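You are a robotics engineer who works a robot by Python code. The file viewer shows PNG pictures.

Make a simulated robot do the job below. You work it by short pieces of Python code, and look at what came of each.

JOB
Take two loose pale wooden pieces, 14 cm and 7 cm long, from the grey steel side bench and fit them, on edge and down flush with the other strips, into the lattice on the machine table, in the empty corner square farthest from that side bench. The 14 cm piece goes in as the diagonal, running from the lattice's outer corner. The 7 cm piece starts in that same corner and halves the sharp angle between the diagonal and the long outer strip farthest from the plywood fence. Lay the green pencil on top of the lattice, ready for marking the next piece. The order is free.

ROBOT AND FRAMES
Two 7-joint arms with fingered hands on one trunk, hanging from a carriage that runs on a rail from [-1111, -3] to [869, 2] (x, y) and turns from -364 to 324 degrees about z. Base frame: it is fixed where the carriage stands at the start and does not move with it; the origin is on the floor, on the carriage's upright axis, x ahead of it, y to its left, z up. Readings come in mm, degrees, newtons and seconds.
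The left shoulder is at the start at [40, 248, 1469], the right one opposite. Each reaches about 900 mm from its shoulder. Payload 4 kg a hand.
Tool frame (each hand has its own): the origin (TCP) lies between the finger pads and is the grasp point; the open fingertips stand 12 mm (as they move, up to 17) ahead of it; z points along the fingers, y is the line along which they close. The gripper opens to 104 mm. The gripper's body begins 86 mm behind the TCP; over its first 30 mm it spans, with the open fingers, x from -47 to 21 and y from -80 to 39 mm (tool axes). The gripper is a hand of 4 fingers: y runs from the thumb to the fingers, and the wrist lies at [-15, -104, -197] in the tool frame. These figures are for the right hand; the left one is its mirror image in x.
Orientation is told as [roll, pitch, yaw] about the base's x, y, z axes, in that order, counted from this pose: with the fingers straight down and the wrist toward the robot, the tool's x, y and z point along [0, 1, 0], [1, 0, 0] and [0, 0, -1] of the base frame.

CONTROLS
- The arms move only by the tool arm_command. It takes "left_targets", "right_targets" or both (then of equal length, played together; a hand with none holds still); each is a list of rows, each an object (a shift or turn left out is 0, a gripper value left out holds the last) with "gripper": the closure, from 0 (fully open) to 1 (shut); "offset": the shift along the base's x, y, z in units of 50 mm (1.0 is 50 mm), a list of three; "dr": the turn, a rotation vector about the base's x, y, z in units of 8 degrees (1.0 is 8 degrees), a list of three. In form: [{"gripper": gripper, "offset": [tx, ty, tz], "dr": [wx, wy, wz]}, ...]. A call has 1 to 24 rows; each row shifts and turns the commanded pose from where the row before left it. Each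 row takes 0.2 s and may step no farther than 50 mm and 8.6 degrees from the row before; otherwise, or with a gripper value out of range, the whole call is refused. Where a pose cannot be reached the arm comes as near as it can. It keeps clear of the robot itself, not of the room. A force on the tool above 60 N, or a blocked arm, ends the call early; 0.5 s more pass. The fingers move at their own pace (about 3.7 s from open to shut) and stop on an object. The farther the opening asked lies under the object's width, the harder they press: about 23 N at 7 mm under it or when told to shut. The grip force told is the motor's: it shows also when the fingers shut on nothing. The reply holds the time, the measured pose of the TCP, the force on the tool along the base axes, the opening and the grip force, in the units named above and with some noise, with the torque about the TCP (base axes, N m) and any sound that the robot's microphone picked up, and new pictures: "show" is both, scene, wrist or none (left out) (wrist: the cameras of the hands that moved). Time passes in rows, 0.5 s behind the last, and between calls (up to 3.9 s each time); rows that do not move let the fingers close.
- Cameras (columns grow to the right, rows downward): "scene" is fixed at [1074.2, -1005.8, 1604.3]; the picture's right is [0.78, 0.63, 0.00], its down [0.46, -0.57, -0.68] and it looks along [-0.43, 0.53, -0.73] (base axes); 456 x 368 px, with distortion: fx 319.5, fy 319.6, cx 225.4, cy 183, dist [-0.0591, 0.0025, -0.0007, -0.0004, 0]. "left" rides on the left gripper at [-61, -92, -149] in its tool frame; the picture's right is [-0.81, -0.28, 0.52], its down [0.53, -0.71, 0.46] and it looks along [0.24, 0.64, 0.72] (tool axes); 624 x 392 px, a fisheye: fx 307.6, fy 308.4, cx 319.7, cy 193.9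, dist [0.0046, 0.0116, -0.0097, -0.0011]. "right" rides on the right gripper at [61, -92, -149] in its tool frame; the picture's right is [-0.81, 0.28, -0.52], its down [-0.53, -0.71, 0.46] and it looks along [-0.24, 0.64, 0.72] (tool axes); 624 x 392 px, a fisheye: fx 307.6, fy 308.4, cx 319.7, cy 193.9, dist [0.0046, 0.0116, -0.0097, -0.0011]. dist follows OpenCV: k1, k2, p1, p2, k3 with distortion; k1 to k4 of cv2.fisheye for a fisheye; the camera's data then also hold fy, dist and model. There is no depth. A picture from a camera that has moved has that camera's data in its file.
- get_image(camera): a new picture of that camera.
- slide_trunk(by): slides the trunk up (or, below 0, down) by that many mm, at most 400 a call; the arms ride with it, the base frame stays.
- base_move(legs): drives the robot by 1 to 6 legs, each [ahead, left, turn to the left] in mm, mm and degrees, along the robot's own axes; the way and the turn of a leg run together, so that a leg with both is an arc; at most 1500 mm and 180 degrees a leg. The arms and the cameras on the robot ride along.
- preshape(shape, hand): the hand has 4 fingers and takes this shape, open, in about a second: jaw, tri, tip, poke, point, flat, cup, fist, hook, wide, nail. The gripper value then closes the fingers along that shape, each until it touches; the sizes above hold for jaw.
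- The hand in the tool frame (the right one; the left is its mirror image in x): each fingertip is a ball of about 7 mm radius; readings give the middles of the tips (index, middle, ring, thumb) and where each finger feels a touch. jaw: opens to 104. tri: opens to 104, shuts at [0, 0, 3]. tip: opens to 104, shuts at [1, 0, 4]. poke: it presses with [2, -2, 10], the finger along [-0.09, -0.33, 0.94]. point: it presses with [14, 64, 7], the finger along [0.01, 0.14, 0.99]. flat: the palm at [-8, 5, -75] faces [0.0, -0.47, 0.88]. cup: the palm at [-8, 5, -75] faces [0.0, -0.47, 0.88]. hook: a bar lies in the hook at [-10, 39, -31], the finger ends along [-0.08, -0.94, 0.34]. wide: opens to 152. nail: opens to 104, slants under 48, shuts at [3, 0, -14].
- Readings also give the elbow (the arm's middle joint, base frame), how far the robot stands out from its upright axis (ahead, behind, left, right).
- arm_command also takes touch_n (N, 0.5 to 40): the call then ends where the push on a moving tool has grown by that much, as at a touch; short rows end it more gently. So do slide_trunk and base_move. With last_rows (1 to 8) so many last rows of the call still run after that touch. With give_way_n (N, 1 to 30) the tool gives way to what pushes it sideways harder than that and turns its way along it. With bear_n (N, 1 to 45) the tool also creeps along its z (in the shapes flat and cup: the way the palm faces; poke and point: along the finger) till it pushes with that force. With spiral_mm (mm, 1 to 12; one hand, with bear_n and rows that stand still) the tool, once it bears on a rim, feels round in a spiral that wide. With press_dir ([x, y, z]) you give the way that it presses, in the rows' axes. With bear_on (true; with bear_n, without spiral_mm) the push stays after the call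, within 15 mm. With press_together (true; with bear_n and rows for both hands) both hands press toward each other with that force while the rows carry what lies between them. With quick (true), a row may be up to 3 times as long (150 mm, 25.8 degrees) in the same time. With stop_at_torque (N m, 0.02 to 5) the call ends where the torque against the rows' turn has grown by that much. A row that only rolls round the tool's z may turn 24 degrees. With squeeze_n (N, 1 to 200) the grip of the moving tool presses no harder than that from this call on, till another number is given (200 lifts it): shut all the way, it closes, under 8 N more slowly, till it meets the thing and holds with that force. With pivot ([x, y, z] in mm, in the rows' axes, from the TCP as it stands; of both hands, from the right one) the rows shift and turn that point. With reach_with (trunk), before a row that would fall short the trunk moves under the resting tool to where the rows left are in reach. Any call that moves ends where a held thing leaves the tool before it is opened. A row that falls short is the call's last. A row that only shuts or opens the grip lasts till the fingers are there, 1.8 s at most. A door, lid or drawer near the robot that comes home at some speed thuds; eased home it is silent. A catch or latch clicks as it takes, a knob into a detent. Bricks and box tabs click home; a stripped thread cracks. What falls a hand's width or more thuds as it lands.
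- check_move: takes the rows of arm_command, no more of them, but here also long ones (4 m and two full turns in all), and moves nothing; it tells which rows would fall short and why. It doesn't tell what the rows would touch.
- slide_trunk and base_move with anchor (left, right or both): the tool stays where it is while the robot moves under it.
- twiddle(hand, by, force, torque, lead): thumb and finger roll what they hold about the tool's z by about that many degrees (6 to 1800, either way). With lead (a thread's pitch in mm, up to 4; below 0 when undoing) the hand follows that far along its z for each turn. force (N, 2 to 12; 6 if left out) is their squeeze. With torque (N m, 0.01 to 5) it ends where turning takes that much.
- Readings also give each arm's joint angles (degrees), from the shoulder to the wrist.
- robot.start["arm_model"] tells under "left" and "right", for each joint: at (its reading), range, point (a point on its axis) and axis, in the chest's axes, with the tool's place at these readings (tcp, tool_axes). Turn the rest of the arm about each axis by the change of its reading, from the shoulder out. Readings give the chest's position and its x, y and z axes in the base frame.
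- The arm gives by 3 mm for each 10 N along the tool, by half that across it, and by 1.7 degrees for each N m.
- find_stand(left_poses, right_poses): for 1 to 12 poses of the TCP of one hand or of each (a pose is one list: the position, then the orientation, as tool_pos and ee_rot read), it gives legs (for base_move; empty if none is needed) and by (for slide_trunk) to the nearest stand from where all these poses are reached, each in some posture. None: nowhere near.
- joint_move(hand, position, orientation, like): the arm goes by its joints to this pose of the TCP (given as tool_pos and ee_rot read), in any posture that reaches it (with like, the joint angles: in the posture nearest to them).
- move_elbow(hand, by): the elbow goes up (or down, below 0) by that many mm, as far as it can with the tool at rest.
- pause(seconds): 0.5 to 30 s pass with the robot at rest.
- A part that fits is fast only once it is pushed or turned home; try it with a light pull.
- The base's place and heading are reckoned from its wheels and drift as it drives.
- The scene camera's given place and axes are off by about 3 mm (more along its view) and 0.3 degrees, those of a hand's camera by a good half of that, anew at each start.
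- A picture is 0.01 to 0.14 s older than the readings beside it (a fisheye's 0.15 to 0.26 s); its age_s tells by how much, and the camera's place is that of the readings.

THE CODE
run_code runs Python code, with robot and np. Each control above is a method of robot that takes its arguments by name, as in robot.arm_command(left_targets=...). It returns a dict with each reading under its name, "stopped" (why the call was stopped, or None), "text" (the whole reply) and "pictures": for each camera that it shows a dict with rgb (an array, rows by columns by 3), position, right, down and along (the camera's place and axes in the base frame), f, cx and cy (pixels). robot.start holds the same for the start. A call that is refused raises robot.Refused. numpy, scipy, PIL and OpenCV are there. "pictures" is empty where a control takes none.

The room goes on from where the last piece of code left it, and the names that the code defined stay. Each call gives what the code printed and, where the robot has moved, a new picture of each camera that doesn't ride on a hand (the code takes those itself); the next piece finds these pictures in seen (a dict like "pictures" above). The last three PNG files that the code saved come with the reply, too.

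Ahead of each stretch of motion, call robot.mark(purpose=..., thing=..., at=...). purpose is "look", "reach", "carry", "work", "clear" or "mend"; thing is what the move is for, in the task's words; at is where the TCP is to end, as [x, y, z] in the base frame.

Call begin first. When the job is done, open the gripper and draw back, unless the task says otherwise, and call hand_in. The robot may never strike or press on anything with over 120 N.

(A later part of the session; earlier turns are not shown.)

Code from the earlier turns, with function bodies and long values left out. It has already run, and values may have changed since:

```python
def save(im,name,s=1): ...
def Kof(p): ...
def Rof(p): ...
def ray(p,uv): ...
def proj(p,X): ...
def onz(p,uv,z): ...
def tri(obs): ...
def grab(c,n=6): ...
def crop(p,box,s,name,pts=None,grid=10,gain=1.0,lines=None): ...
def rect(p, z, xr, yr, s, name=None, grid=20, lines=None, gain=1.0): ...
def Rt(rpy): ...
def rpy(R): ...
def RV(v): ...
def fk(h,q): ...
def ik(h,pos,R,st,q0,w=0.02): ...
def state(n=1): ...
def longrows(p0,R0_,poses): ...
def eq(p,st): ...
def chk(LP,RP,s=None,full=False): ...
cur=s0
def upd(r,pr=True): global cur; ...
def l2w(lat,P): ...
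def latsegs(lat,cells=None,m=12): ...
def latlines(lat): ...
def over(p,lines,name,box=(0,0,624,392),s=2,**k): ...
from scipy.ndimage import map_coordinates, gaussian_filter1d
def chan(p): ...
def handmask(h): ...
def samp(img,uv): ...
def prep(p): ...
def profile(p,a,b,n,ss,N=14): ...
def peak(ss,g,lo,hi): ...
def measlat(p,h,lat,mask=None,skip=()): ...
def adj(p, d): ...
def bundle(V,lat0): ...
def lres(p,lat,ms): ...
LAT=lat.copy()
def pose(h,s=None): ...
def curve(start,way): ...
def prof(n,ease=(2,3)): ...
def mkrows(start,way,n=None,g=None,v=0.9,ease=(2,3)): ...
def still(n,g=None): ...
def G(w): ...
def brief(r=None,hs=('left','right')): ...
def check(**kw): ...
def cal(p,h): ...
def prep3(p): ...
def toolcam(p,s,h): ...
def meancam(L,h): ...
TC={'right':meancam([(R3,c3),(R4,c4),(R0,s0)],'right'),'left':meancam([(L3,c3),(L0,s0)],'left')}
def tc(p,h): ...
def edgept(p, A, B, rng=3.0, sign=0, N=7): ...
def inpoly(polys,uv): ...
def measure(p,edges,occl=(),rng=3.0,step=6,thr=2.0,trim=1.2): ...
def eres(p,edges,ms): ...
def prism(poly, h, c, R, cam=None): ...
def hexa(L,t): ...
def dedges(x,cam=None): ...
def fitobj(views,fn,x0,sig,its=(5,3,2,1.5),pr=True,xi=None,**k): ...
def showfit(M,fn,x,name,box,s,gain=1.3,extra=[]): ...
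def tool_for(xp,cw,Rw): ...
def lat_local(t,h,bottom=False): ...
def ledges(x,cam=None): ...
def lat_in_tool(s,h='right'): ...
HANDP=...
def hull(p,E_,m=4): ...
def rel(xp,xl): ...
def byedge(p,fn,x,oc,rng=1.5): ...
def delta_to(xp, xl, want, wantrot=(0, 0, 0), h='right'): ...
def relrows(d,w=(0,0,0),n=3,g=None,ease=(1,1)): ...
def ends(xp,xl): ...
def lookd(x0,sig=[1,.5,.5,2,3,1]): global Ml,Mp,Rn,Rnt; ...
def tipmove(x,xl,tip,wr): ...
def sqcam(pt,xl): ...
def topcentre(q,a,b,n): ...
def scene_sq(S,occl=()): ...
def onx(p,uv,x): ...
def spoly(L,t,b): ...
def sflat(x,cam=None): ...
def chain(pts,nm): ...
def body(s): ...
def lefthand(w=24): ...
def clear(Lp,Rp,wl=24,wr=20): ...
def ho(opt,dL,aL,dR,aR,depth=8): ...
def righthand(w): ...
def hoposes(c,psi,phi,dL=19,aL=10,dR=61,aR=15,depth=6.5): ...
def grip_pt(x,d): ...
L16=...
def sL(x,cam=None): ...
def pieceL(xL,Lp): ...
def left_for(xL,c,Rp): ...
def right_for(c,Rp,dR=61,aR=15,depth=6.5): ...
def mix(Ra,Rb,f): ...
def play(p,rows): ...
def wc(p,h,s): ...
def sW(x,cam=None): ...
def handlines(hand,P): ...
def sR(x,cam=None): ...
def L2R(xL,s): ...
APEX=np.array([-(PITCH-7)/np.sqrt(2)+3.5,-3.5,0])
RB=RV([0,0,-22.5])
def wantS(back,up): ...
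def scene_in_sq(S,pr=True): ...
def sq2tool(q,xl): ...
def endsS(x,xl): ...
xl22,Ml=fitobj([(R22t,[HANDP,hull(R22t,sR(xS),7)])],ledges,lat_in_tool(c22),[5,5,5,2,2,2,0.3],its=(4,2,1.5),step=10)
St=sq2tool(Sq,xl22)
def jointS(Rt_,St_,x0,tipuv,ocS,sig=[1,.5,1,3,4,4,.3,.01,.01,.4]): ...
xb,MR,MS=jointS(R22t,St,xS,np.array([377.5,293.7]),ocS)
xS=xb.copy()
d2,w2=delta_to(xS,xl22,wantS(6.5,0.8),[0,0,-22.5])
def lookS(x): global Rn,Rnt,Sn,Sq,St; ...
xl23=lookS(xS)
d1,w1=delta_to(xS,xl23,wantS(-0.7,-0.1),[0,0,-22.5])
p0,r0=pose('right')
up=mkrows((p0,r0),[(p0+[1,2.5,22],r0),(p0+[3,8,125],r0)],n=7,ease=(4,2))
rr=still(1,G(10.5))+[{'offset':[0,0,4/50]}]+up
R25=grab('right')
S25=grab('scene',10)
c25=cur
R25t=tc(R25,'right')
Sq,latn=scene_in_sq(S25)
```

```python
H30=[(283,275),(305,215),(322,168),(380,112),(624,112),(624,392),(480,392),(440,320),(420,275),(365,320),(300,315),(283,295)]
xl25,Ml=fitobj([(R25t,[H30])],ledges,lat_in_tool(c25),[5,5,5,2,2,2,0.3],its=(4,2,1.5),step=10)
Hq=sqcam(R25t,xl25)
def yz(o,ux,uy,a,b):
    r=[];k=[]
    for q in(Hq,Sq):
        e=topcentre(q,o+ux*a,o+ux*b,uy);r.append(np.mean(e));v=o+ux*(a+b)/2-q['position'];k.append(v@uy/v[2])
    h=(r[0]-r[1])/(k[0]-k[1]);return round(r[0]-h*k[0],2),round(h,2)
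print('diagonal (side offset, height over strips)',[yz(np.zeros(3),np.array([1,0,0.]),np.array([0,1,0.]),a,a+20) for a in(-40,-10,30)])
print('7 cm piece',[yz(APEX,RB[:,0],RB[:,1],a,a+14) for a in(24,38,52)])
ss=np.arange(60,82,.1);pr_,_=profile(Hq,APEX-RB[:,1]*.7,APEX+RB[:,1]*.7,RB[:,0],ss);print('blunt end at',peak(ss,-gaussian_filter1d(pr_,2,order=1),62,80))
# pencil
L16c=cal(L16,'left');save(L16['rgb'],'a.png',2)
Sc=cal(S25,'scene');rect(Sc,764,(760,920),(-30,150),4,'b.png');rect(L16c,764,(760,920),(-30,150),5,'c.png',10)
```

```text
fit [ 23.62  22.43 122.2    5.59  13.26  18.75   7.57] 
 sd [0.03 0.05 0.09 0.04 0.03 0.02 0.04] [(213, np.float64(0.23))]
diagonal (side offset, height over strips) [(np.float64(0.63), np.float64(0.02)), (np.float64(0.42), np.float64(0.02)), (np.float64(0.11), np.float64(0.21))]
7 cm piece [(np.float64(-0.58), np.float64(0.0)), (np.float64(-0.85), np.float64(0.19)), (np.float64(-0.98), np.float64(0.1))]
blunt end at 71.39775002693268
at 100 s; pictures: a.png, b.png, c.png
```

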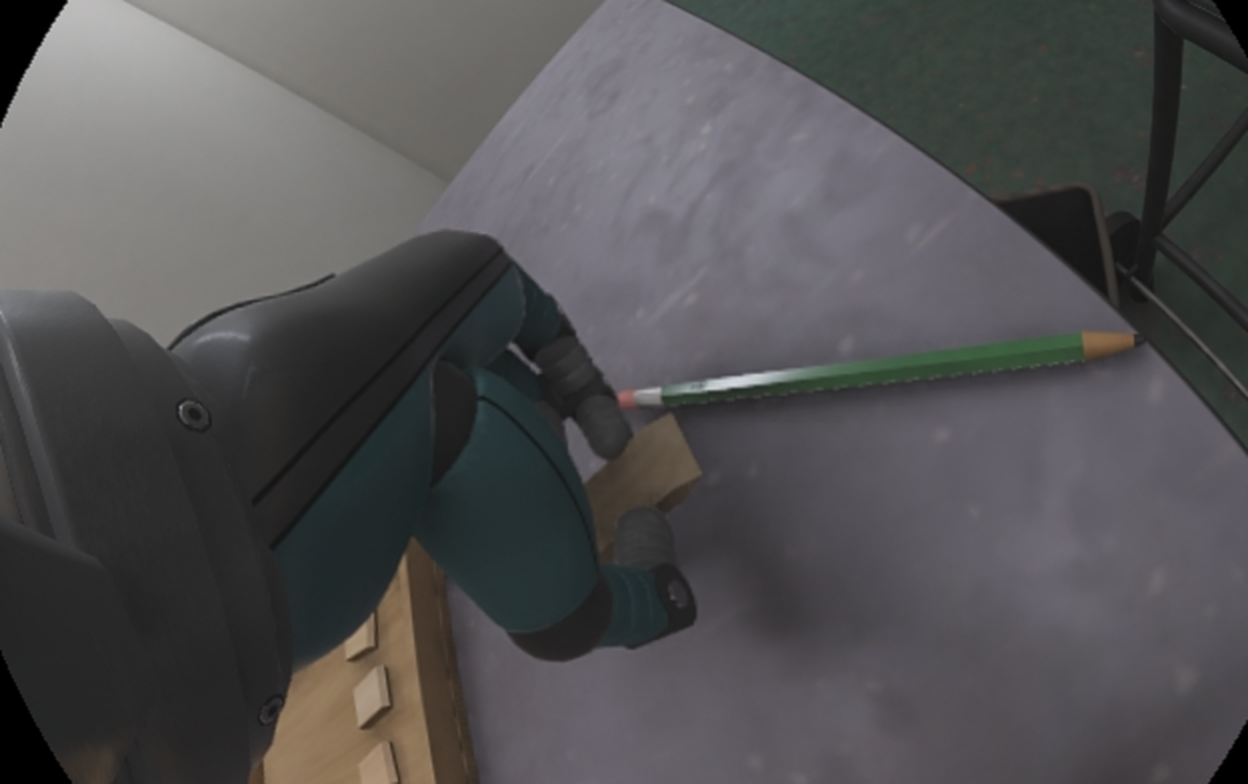

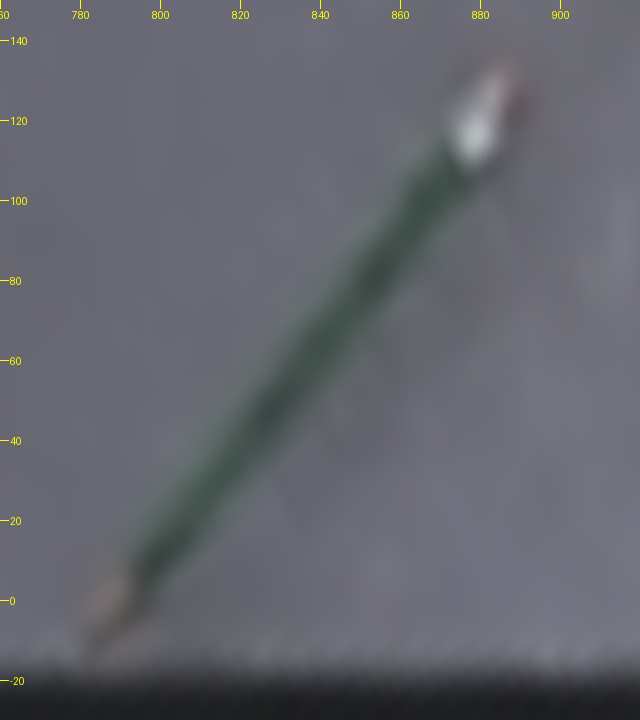

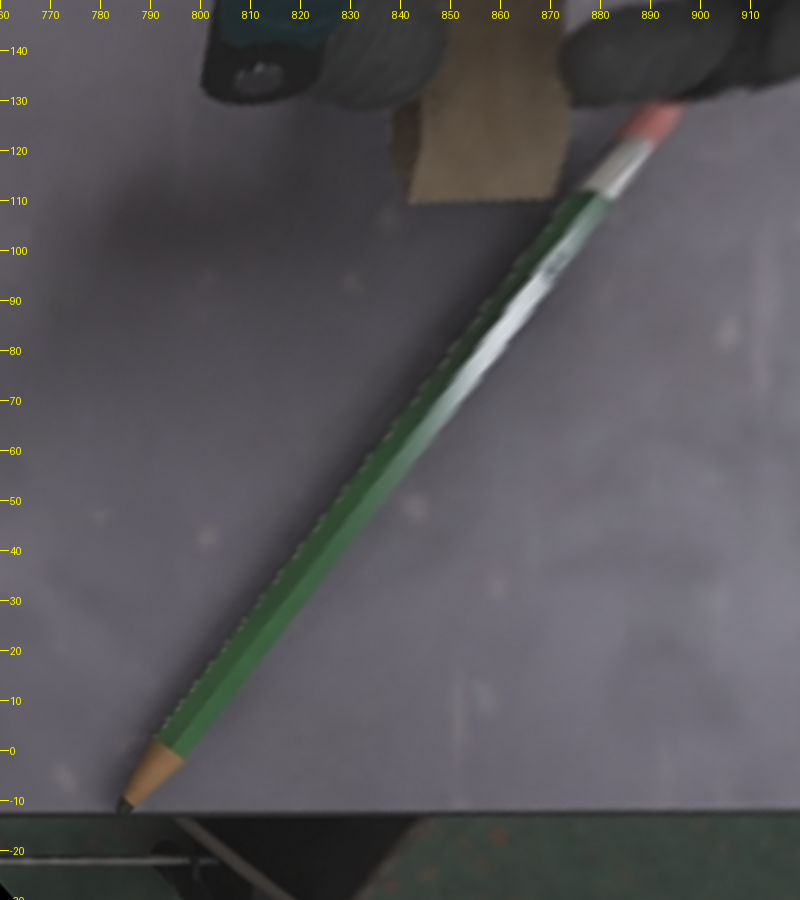

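```python
Rpen=Rt([0,0,-38]);tipsL=np.array([-2,-0.7,-14.5])
hovP=np.array([842.5,63.6,760+8.5+14])-Rpen@tipsL
pl=pose('left')
lr=mkrows(pl,[([825,15,835],mix(pl[1],Rpen,.8)),(hovP,Rpen)],g=G(19))
for a in play(pl,lr): print(a[0],'wrist',(a[0]+a[1]@[15,-104,-197]).round(),'cam z',(a[0]+a[1]@TC['left']['position'])[2].round(),'IP z',(a[0]+a[1]@[0,-48,-18])[2].round())
check(left_targets=lr)
for c,y in(((753,-413),-50),((753,-425),-50),((673,-430),-85)):
    chk([([825,15,835],mix(pl[1],Rpen,.8)),(hovP,Rpen),([835,30,830],Rpen),([790,-220,925],Rt([0,0,-45])),([c[0],c[1],900],Rt([0,0,y])),([c[0],c[1],875],Rt([0,0,y]))],None)
```

```text
[ 776.39 -147.05  899.74] wrist [587. -30. 885.] cam z 868.0 IP z 863.0
[ 779.64 -133.01  898.53] wrist [591. -14. 903.] cam z 882.0 IP z 865.0
[ 785.11 -111.58  894.6 ] wrist [600.   8. 928.] cam z 901.0 IP z 867.0
[791.24 -89.66 888.31] wrist [613.  29. 950.] cam z 918.0 IP z 866.0
[797.96 -67.22 879.8 ] wrist [629.  49. 968.] cam z 932.0 IP z 864.0
[805.23 -44.18 869.21] wrist [649.  68. 983.] cam z 943.0 IP z 859.0
[813.   -20.46 856.59] wrist [673.  85. 994.] cam z 951.0 IP z 853.0
[821.25   4.01 842.  ] wrist [ 699.  102. 1001.] cam z 955.0 IP z 845.0
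[830.28  29.58 820.82] wrist [728. 119. 998.] cam z 951.0 IP z 831.0
[837.39  47.7  794.8 ] wrist [750. 130. 983.] cam z 935.0 IP z 809.0
[841.96  59.02 776.9 ] wrist [764. 137. 971.] cam z 923.0 IP z 794.0
[844.28  64.75 768.  ] wrist [772. 141. 965.] cam z 917.0 IP z 786.0
every row is in reach
every row is in reach
every row is in reach
every row is in reach
at 100 s; pictures: scene
```

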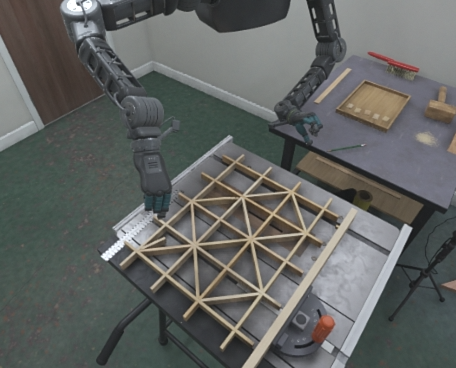

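```python
robot.mark(purpose='reach',thing='green pencil',at=[float(a) for a in hovP-[0,0,14]])
upd(robot.arm_command(left_targets=lr),False);brief(hs=['left'])
L26=grab('left');c26=cur;L26w=wc(L26,'left',c26)
t,R=pose('left');ft=np.array(cur['left_fingertips'])@R.T+t;print(ft[0],ft[3])
save(L26['rgb'],'a.png',2);rect(L26w,763.7,(770,910),(-20,140),6,'b.png',10,lines=[[ft[0],ft[3]],[(793.5,0.7),(879.3,110.7)]],gain=1.3)
```

```text
t 102.5 stopped None
  left joints allow a turn about the tool's z of : [30.0, -150.0]
left tool_pos=[845.5, 66.1, 768.4] ee_rot=[0.0, -0.1, -37.8] contact_force=[-0.6, 0.6, -0.3] torque=[0.0, 0.03, 0.03] width=19.1 grasp_force=0.1 fingertips=[[-2.5, 17.5, -14.1], [9.5, -4.7, -46.9], [24.6, -7.4, -54.6], [-2.3, -17.0, -15.1]] joint angles=[31.4, 57.7, -77.5, 104.0, 12.4, -36.2, 60.2]
[857.78  53.41 782.53] [830.64  74.72 783.47]
at 102 s; pictures: scene, a.png, b.png
```

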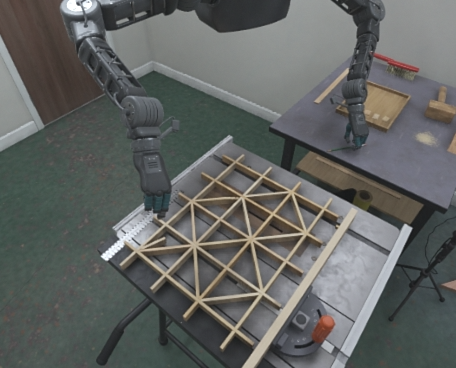

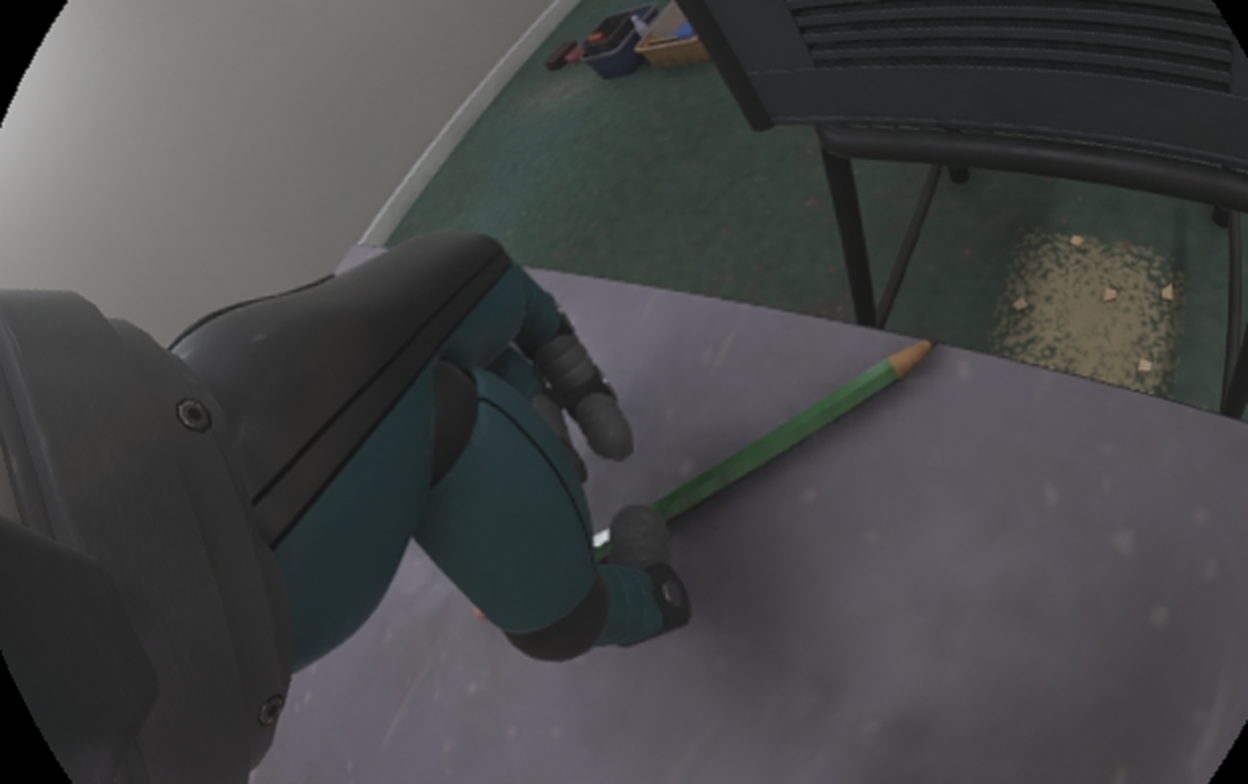

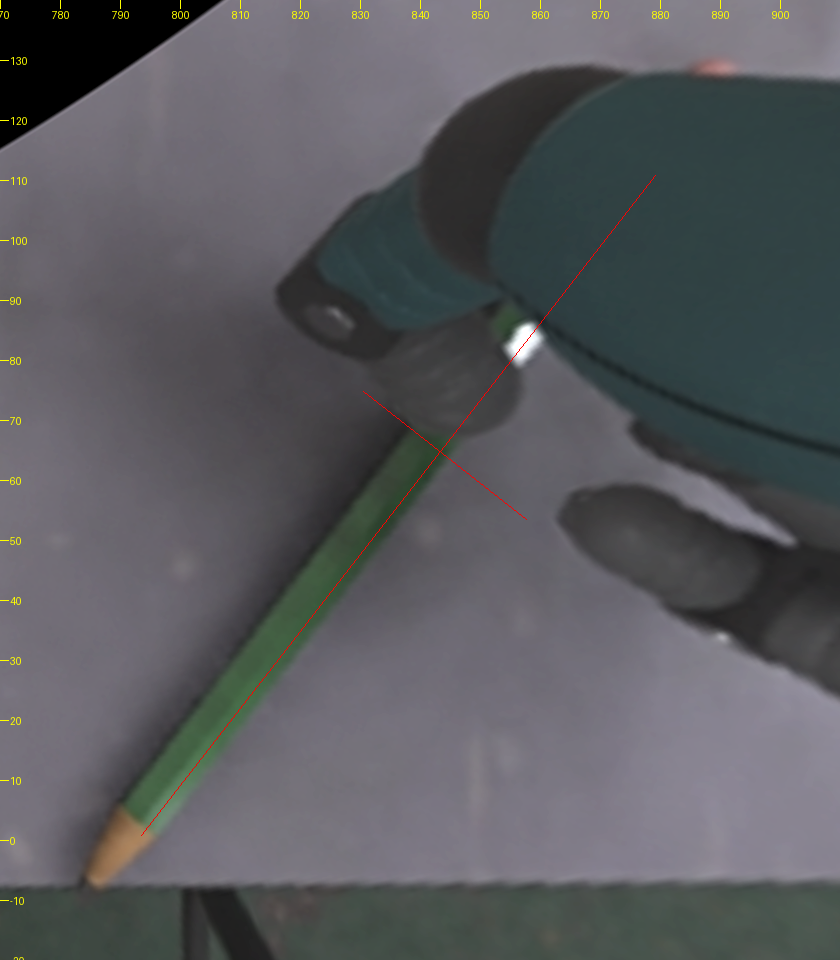

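```python
lr=relrows([-1.7,1.3,-8],n=2,ease=(0,0))+relrows([0,0,-10],n=5,ease=(0,3))
upd(robot.arm_command(left_targets=lr,touch_n=2.5),False);brief(hs=['left'])
if cur['left_tool_pos'][2]<757.5:
    upd(robot.arm_command(left_targets=still(3,1.0),squeeze_n=5,bear_n=3),False);brief(hs=['left'])
    tch=cur.get('left_touch')
    if tch and tch[0] and tch[3]:
        robot.mark(purpose='carry',thing='green pencil',at=[754,-411,878])
        upd(robot.arm_command(left_targets=relrows([0,0,28],n=4,ease=(1,0))),False);brief(hs=['left'])
L27=grab('left',3);c27=cur;S27=grab('scene',3)
crop(L27,(200,130,500,350),4,'a.png',gain=1.4,grid=20);crop(S27,(315,105,385,165),14,'b.png')
```

```text
t 104.5 stopped stopped in row 7 (left hand): the force on the tool changed by as much as was asked; the commanded pose now lies on the row's line, as far along as the tool got
  left_touch : [[-7.1, 13.0, -7.3], None, None, None]
  left joints allow a turn about the tool's z of : [30.0, -160.0]
  stopped in row 7 (left hand) : the force on the tool changed by as much as was asked; the commanded pose now lies on the row's line, as far along as the tool got
left tool_pos=[843.0, 67.5, 752.1] ee_rot=[0.0, -0.1, -37.8] contact_force=[0.0, 0.5, 1.9] torque=[-0.03, -0.03, -0.01] width=19.4 grasp_force=0.1 fingertips=[[-2.7, 16.1, -14.1], [9.5, -4.7, -46.9], [24.6, -7.4, -54.6], [-2.0, -18.4, -14.9]] joint angles=[29.9, 56.2, -77.2, 101.5, 10.4, -34.9, 61.0]
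t 106.6 stopped None
  left_mean force : [0.04, 0.9, 3.21]
  left_touch : [[-4.8, 4.4, -9.0], None, None, [-3.9, -6.5, -12.8]]
  right_mean force : [-0.23, -0.2, 0.1]
  left joints allow a turn about the tool's z of : [30.0, -160.0]
left tool_pos=[842.5, 67.2, 752.0] ee_rot=[0.0, -0.2, -37.8] contact_force=[0.5, 0.0, 2.1] torque=[-0.02, -0.04, 0.01] width=3.3 grasp_force=5.1 fingertips=[[-3.9, 6.7, -13.6], [8.3, -2.5, -57.3], [24.7, -6.0, -62.5], [-2.4, -11.6, -16.0]] joint angles=[29.7, 56.2, -77.1, 101.6, 10.2, -34.9, 61.1]
t 107.9 stopped None
  left_touch : [[-3.0, 1.1, -11.2], None, None, [-3.0, -6.0, -11.3]]
  left joints allow a turn about the tool's z of : [30.0, -120.0]
left tool_pos=[842.9, 67.8, 780.0] ee_rot=[0.0, -0.1, -37.8] contact_force=[0.9, 0.7, 0.0] torque=[-0.01, 0.0, -0.02] width=2.5 grasp_force=5.2 fingertips=[[-3.9, 6.7, -13.6], [8.3, -2.5, -57.3], [25.2, -4.5, -64.5], [-3.5, -10.5, -16.6]] joint angles=[31.2, 58.9, -76.6, 106.3, 13.1, -37.4, 59.6]
at 108 s; pictures: scene, a.png, b.png
```

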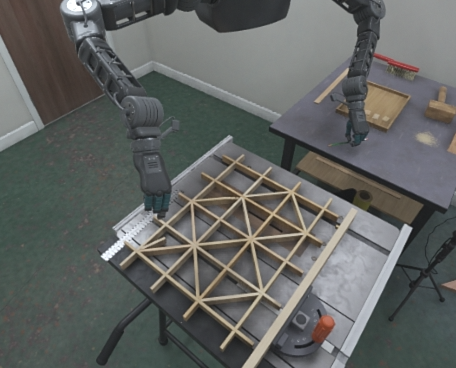

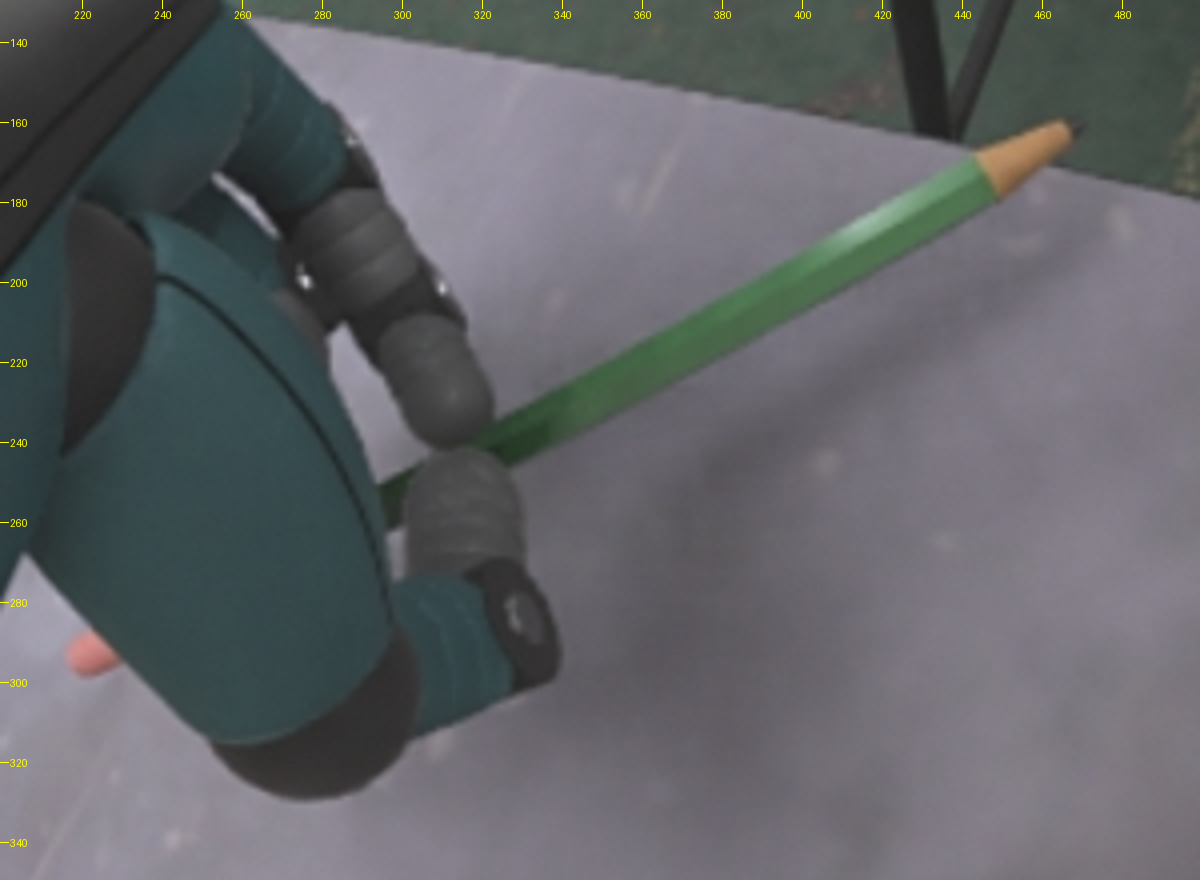

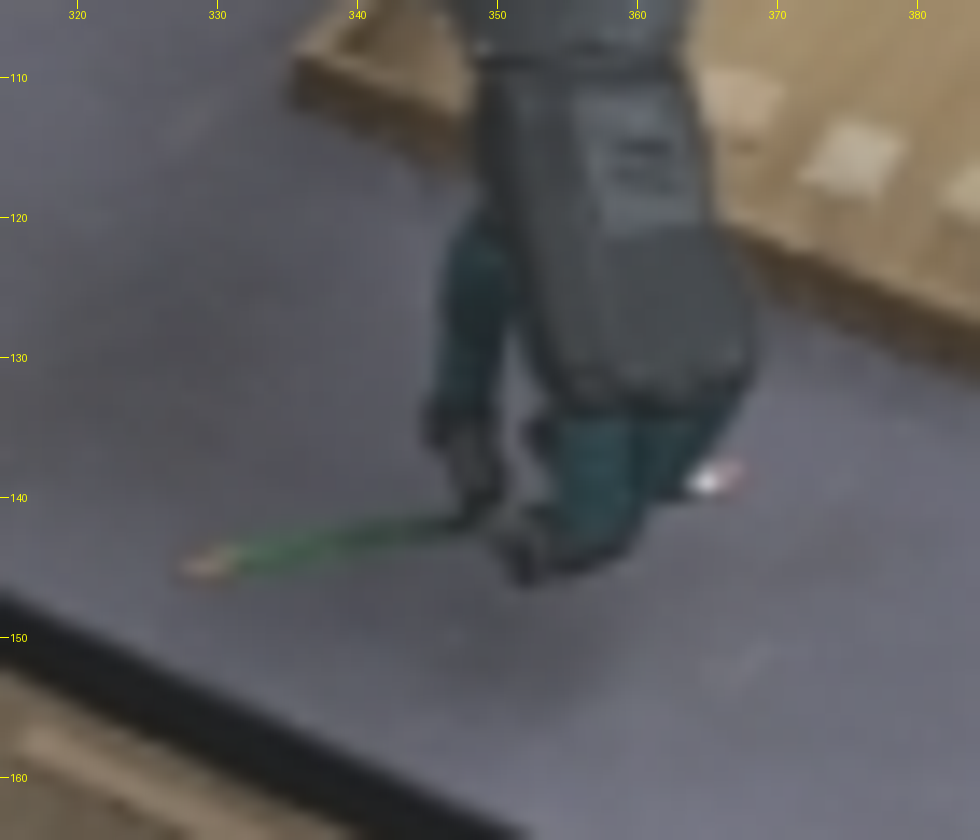

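```python
A_=tc(L27,'left');C_=toolcam(cal(S27,'scene'),c27,'left')
print(tri([(A_,(446,173.5)),(C_,(331.2,144.5))]),tri([(A_,(219,294)),(C_,(367.3,138.3))]))
Rpl=Rt([0,0,-50]);pc=np.array([-3,-2.4,-11.3]);tgt=np.array([753,-415,884.5+3.6])-Rpl@pc
pl=pose('left')
lr=mkrows(pl,[([832,10,845],mix(pl[1],Rpl,.15)),([795,-200,915],mix(pl[1],Rpl,.6)),(tgt+[8,45,34],mix(pl[1],Rpl,.95)),(tgt+[0,0,11],Rpl)],v=.8,ease=(3,3))
check(left_targets=lr);print(len(lr))
robot.mark(purpose='carry',thing='green pencil',at=[float(a) for a in tgt])
upd(robot.arm_command(left_targets=lr),False);brief(hs=['left'])
L28=grab('left',4);c28=cur;S28=grab('scene',4)
save(L28['rgb'],'a.png',2);crop(S28,(225,140,315,215),12,'b.png')
```

```text
(array([-82.77,  -5.72,  -8.96]), [array([-0.8,  0. ]), array([-0.1, -0. ])]) (array([ 73.5 ,  -0.88, -16.13]), [array([ 0.1, -0. ]), array([ 0., -0.])])
every row is in reach
17
t 111.8 stopped None
  left_touch : [[-1.8, 1.2, -9.7], None, None, [-2.1, -5.6, -11.6]]
  left joints allow a turn about the tool's z of : [50.0, -20.0]
left tool_pos=[758.3, -414.8, 887.2] ee_rot=[0.2, 0.1, -50.4] contact_force=[-0.2, 0.4, -0.2] torque=[-0.01, -0.01, -0.01] width=1.4 grasp_force=5.0 fingertips=[[-4.4, 6.2, -12.6], [8.3, -2.5, -57.3], [25.2, -4.5, -64.5], [-1.7, -11.4, -15.0]] joint angles=[58.2, -16.2, -86.4, 51.7, 30.2, -54.2, 50.2]
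at 112 s; pictures: scene, a.png, b.png
```

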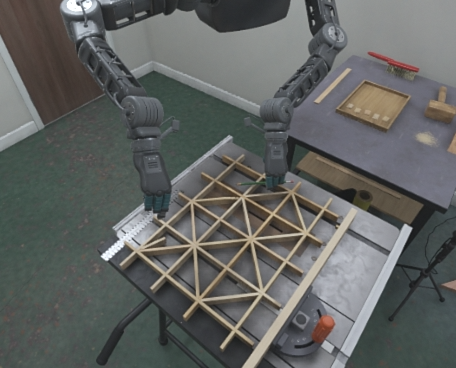

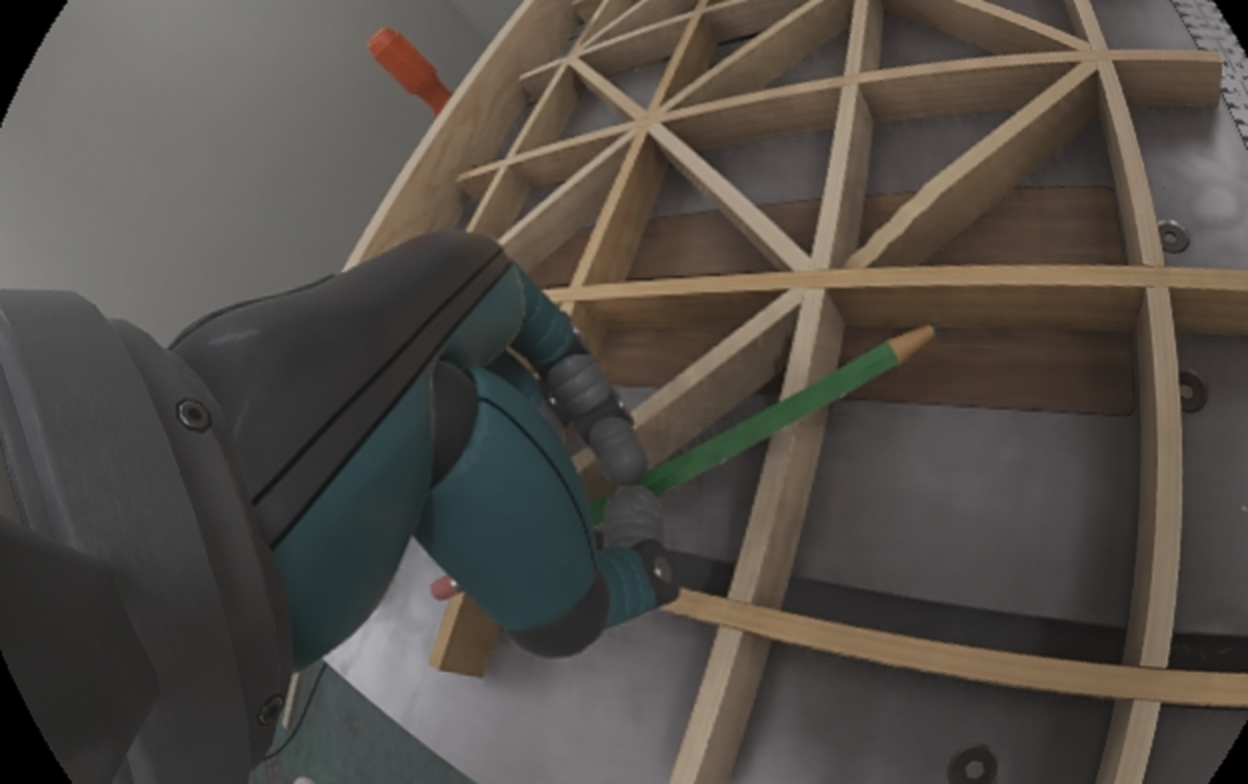

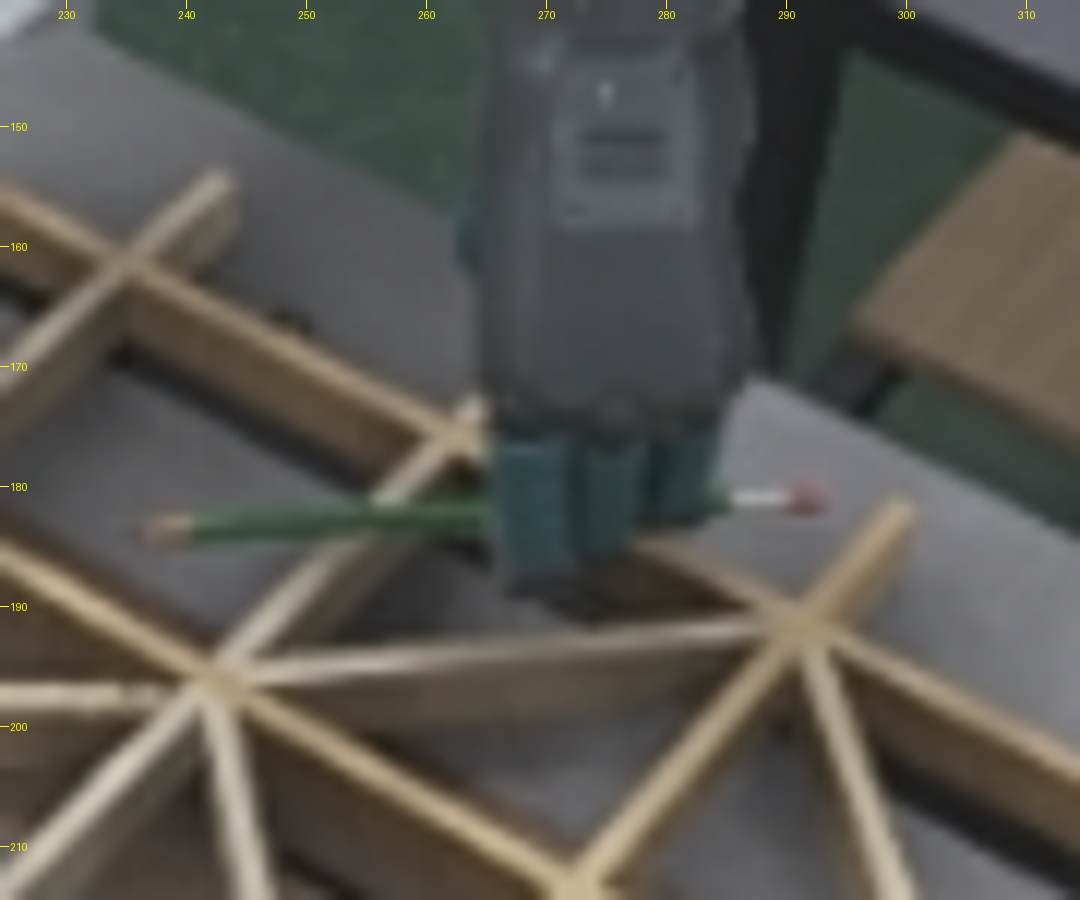

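```python
A_=wc(L28,'left',c28);C_=cal(S28,'scene')
a=tri([(A_,(447,176)),(C_,(240.3,183.2))]);b=tri([(A_,(219,294.5)),(C_,(292,180.8))]);print(a,b)
tilt=np.degrees(np.arctan2(b[0][2]-a[0][2],np.linalg.norm((b[0]-a[0])[:2])));print(tilt)
w=pose('left')[1][:,1]*(-np.clip(tilt,-3,3))
lr=relrows([0,0,-7],w,n=2,ease=(0,0))+relrows([0,0,-5],n=4,ease=(0,2))
check(left_targets=lr)
upd(robot.arm_command(left_targets=lr+still(2),touch_n=1.5),False);brief(hs=['left'])
L29=grab('left',4);c29=cur;S29=grab('scene',4)
crop(L29,(200,130,500,350),4,'a.png',gain=1.3,grid=20);crop(S29,(225,140,315,215),12,'b.png')
```

```text
(array([ 690.54, -464.06,  892.  ]), [array([ 0.4, -0.2]), array([0.1, 0. ])]) (array([ 812.3 , -367.55,  904.74]), [array([ 0.7, -0.4]), array([ 0.1, -0.1])])
4.6889172052486465
every row is in reach
t 113.4 stopped stopped in row 6 (left hand): the force on the tool changed by as much as was asked; the commanded pose now lies on the row's line, as far along as the tool got
  left_touch : [[-1.0, 0.8, -9.3], None, None, [-2.1, -5.2, -11.8]]
  left joints allow a turn about the tool's z of : [50.0, -20.0]
  stopped in row 6 (left hand) : the force on the tool changed by as much as was asked; the commanded pose now lies on the row's line, as far along as the tool got
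left tool_pos=[756.4, -415.5, 876.9] ee_rot=[-3.2, 0.1, -50.4] contact_force=[-0.7, 0.2, -0.4] torque=[-0.01, -0.02, -0.04] width=1.4 grasp_force=4.8 fingertips=[[-4.4, 6.2, -12.6], [8.3, -2.5, -57.3], [25.2, -4.5, -64.5], [-1.7, -11.4, -15.0]] joint angles=[56.8, -15.3, -85.3, 51.3, 31.2, -51.1, 49.5]
at 113 s; pictures: scene, a.png, b.png
```

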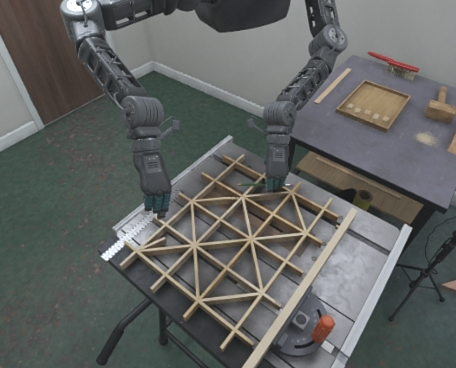

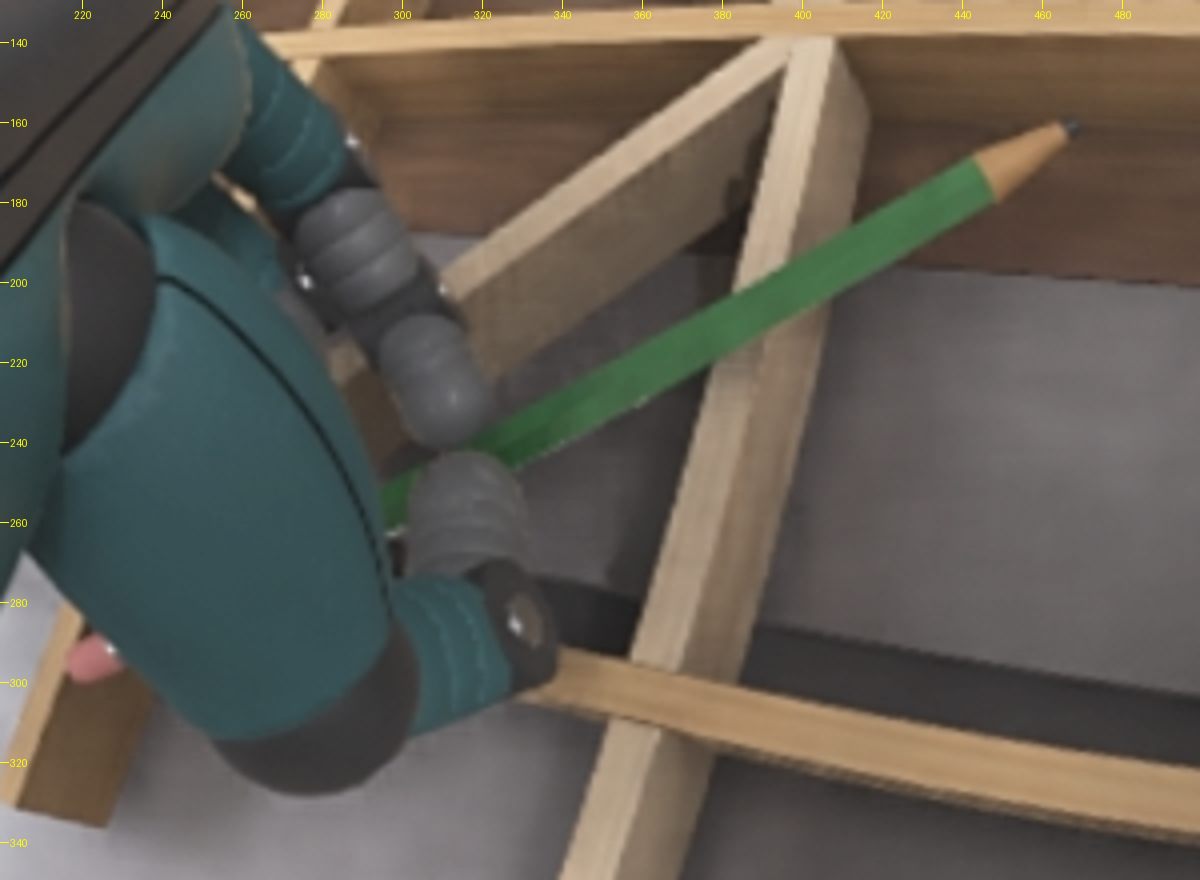

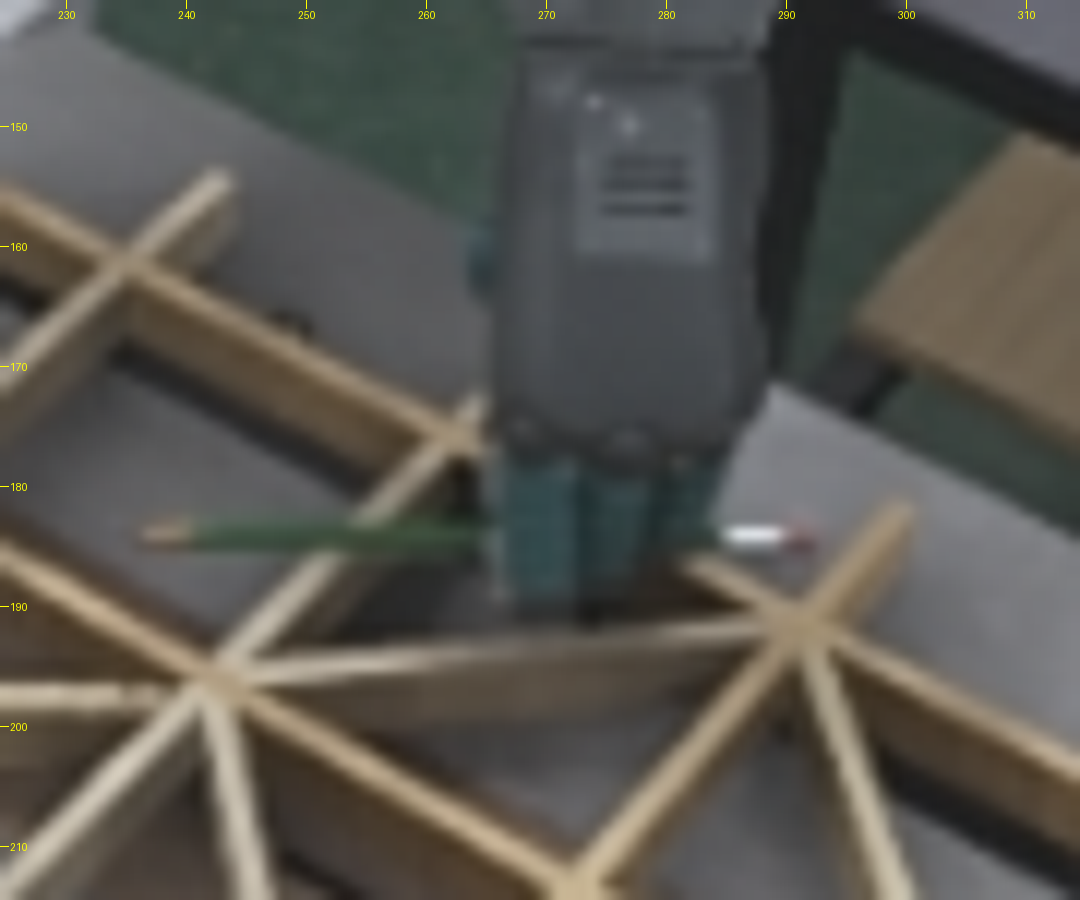

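```python
p0,r0=pose('left');end=p0+[0,70,125]
robot.mark(purpose='clear',thing='green pencil',at=[float(a) for a in end])
up=mkrows((p0,r0),[(p0+[0,1,22],r0),(end,r0)],n=7,ease=(4,2))
for r_ in up[2:]: r_['gripper']=G(45)
upd(robot.arm_command(left_targets=[{'offset':[0,0,-0.8/50]}]+still(1,G(24))+up),False);brief()
L30=grab('left',4);c30=cur;S30=grab('scene',10);R30=grab('right')
Sq,latn=scene_in_sq(S30);R30t=tc(R30,'right')
xl30,Ml=fitobj([(R30t,[H30])],ledges,xl25,[5,5,5,2,2,2,0.3],its=(3,1.5),step=10);Hq=sqcam(R30t,xl30)
print('diagonal',[yz(np.zeros(3),np.array([1,0,0.]),np.array([0,1,0.]),a,a+20) for a in(-40,-10,30)])
print('7 cm piece',[yz(APEX,RB[:,0],RB[:,1],a,a+14) for a in(24,38,52)])
save(L30['rgb'],'a.png',2);save(S30['rgb'],'b.png',3);rect(cal(S30,'scene'),LAT[2],(520,1060),(-900,-320),2,'c.png')
```

```text
t 116.4 stopped None
  left joints allow a turn about the tool's z of : [110.0, -70.0]
left tool_pos=[756.3, -345.5, 1002.3] ee_rot=[-3.2, 0.0, -50.4] contact_force=[0.5, -0.2, 0.2] torque=[-0.01, -0.02, -0.01] width=44.0 grasp_force=0.0 fingertips=[[-0.6, 28.9, -12.9], [8.7, -3.4, -46.7], [25.1, -7.1, -56.1], [-0.8, -30.2, -14.9]] joint angles=[68.3, 2.6, -84.5, 85.5, 39.7, -67.7, 57.1]
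right tool_pos=[646.7, -743.8, 1008.3] ee_rot=[-13.8, -3.4, -25.0] contact_force=[-0.2, -0.2, -0.4] torque=[0.01, -0.02, 0.0] width=30.3 grasp_force=0.1 fingertips=[[-0.1, 21.9, 4.2], [-7.8, -3.2, -47.6], [-25.2, -7.3, -56.0], [-0.1, -23.0, 3.8]] joint angles=[54.9, 87.0, -70.9, 94.7, 56.0, -40.0, 26.4]
lattice shift since start [2.34 1.84 0.15] 99
fit [ 23.35  22.47 123.52   5.55  13.17  18.72   7.58] 
 sd [0.04 0.05 0.09 0.04 0.03 0.02 0.04] [(212, np.float64(0.23))]
diagonal [(np.float64(0.61), np.float64(-0.01)), (np.float64(0.41), np.float64(0.04)), (np.float64(0.12), np.float64(0.2))]
7 cm piece [(np.float64(-0.64), np.float64(-0.06)), (np.float64(-0.84), np.float64(0.24)), (np.float64(-1.04), np.float64(0.02))]
at 116 s; pictures: scene, a.png, b.png, c.png
```

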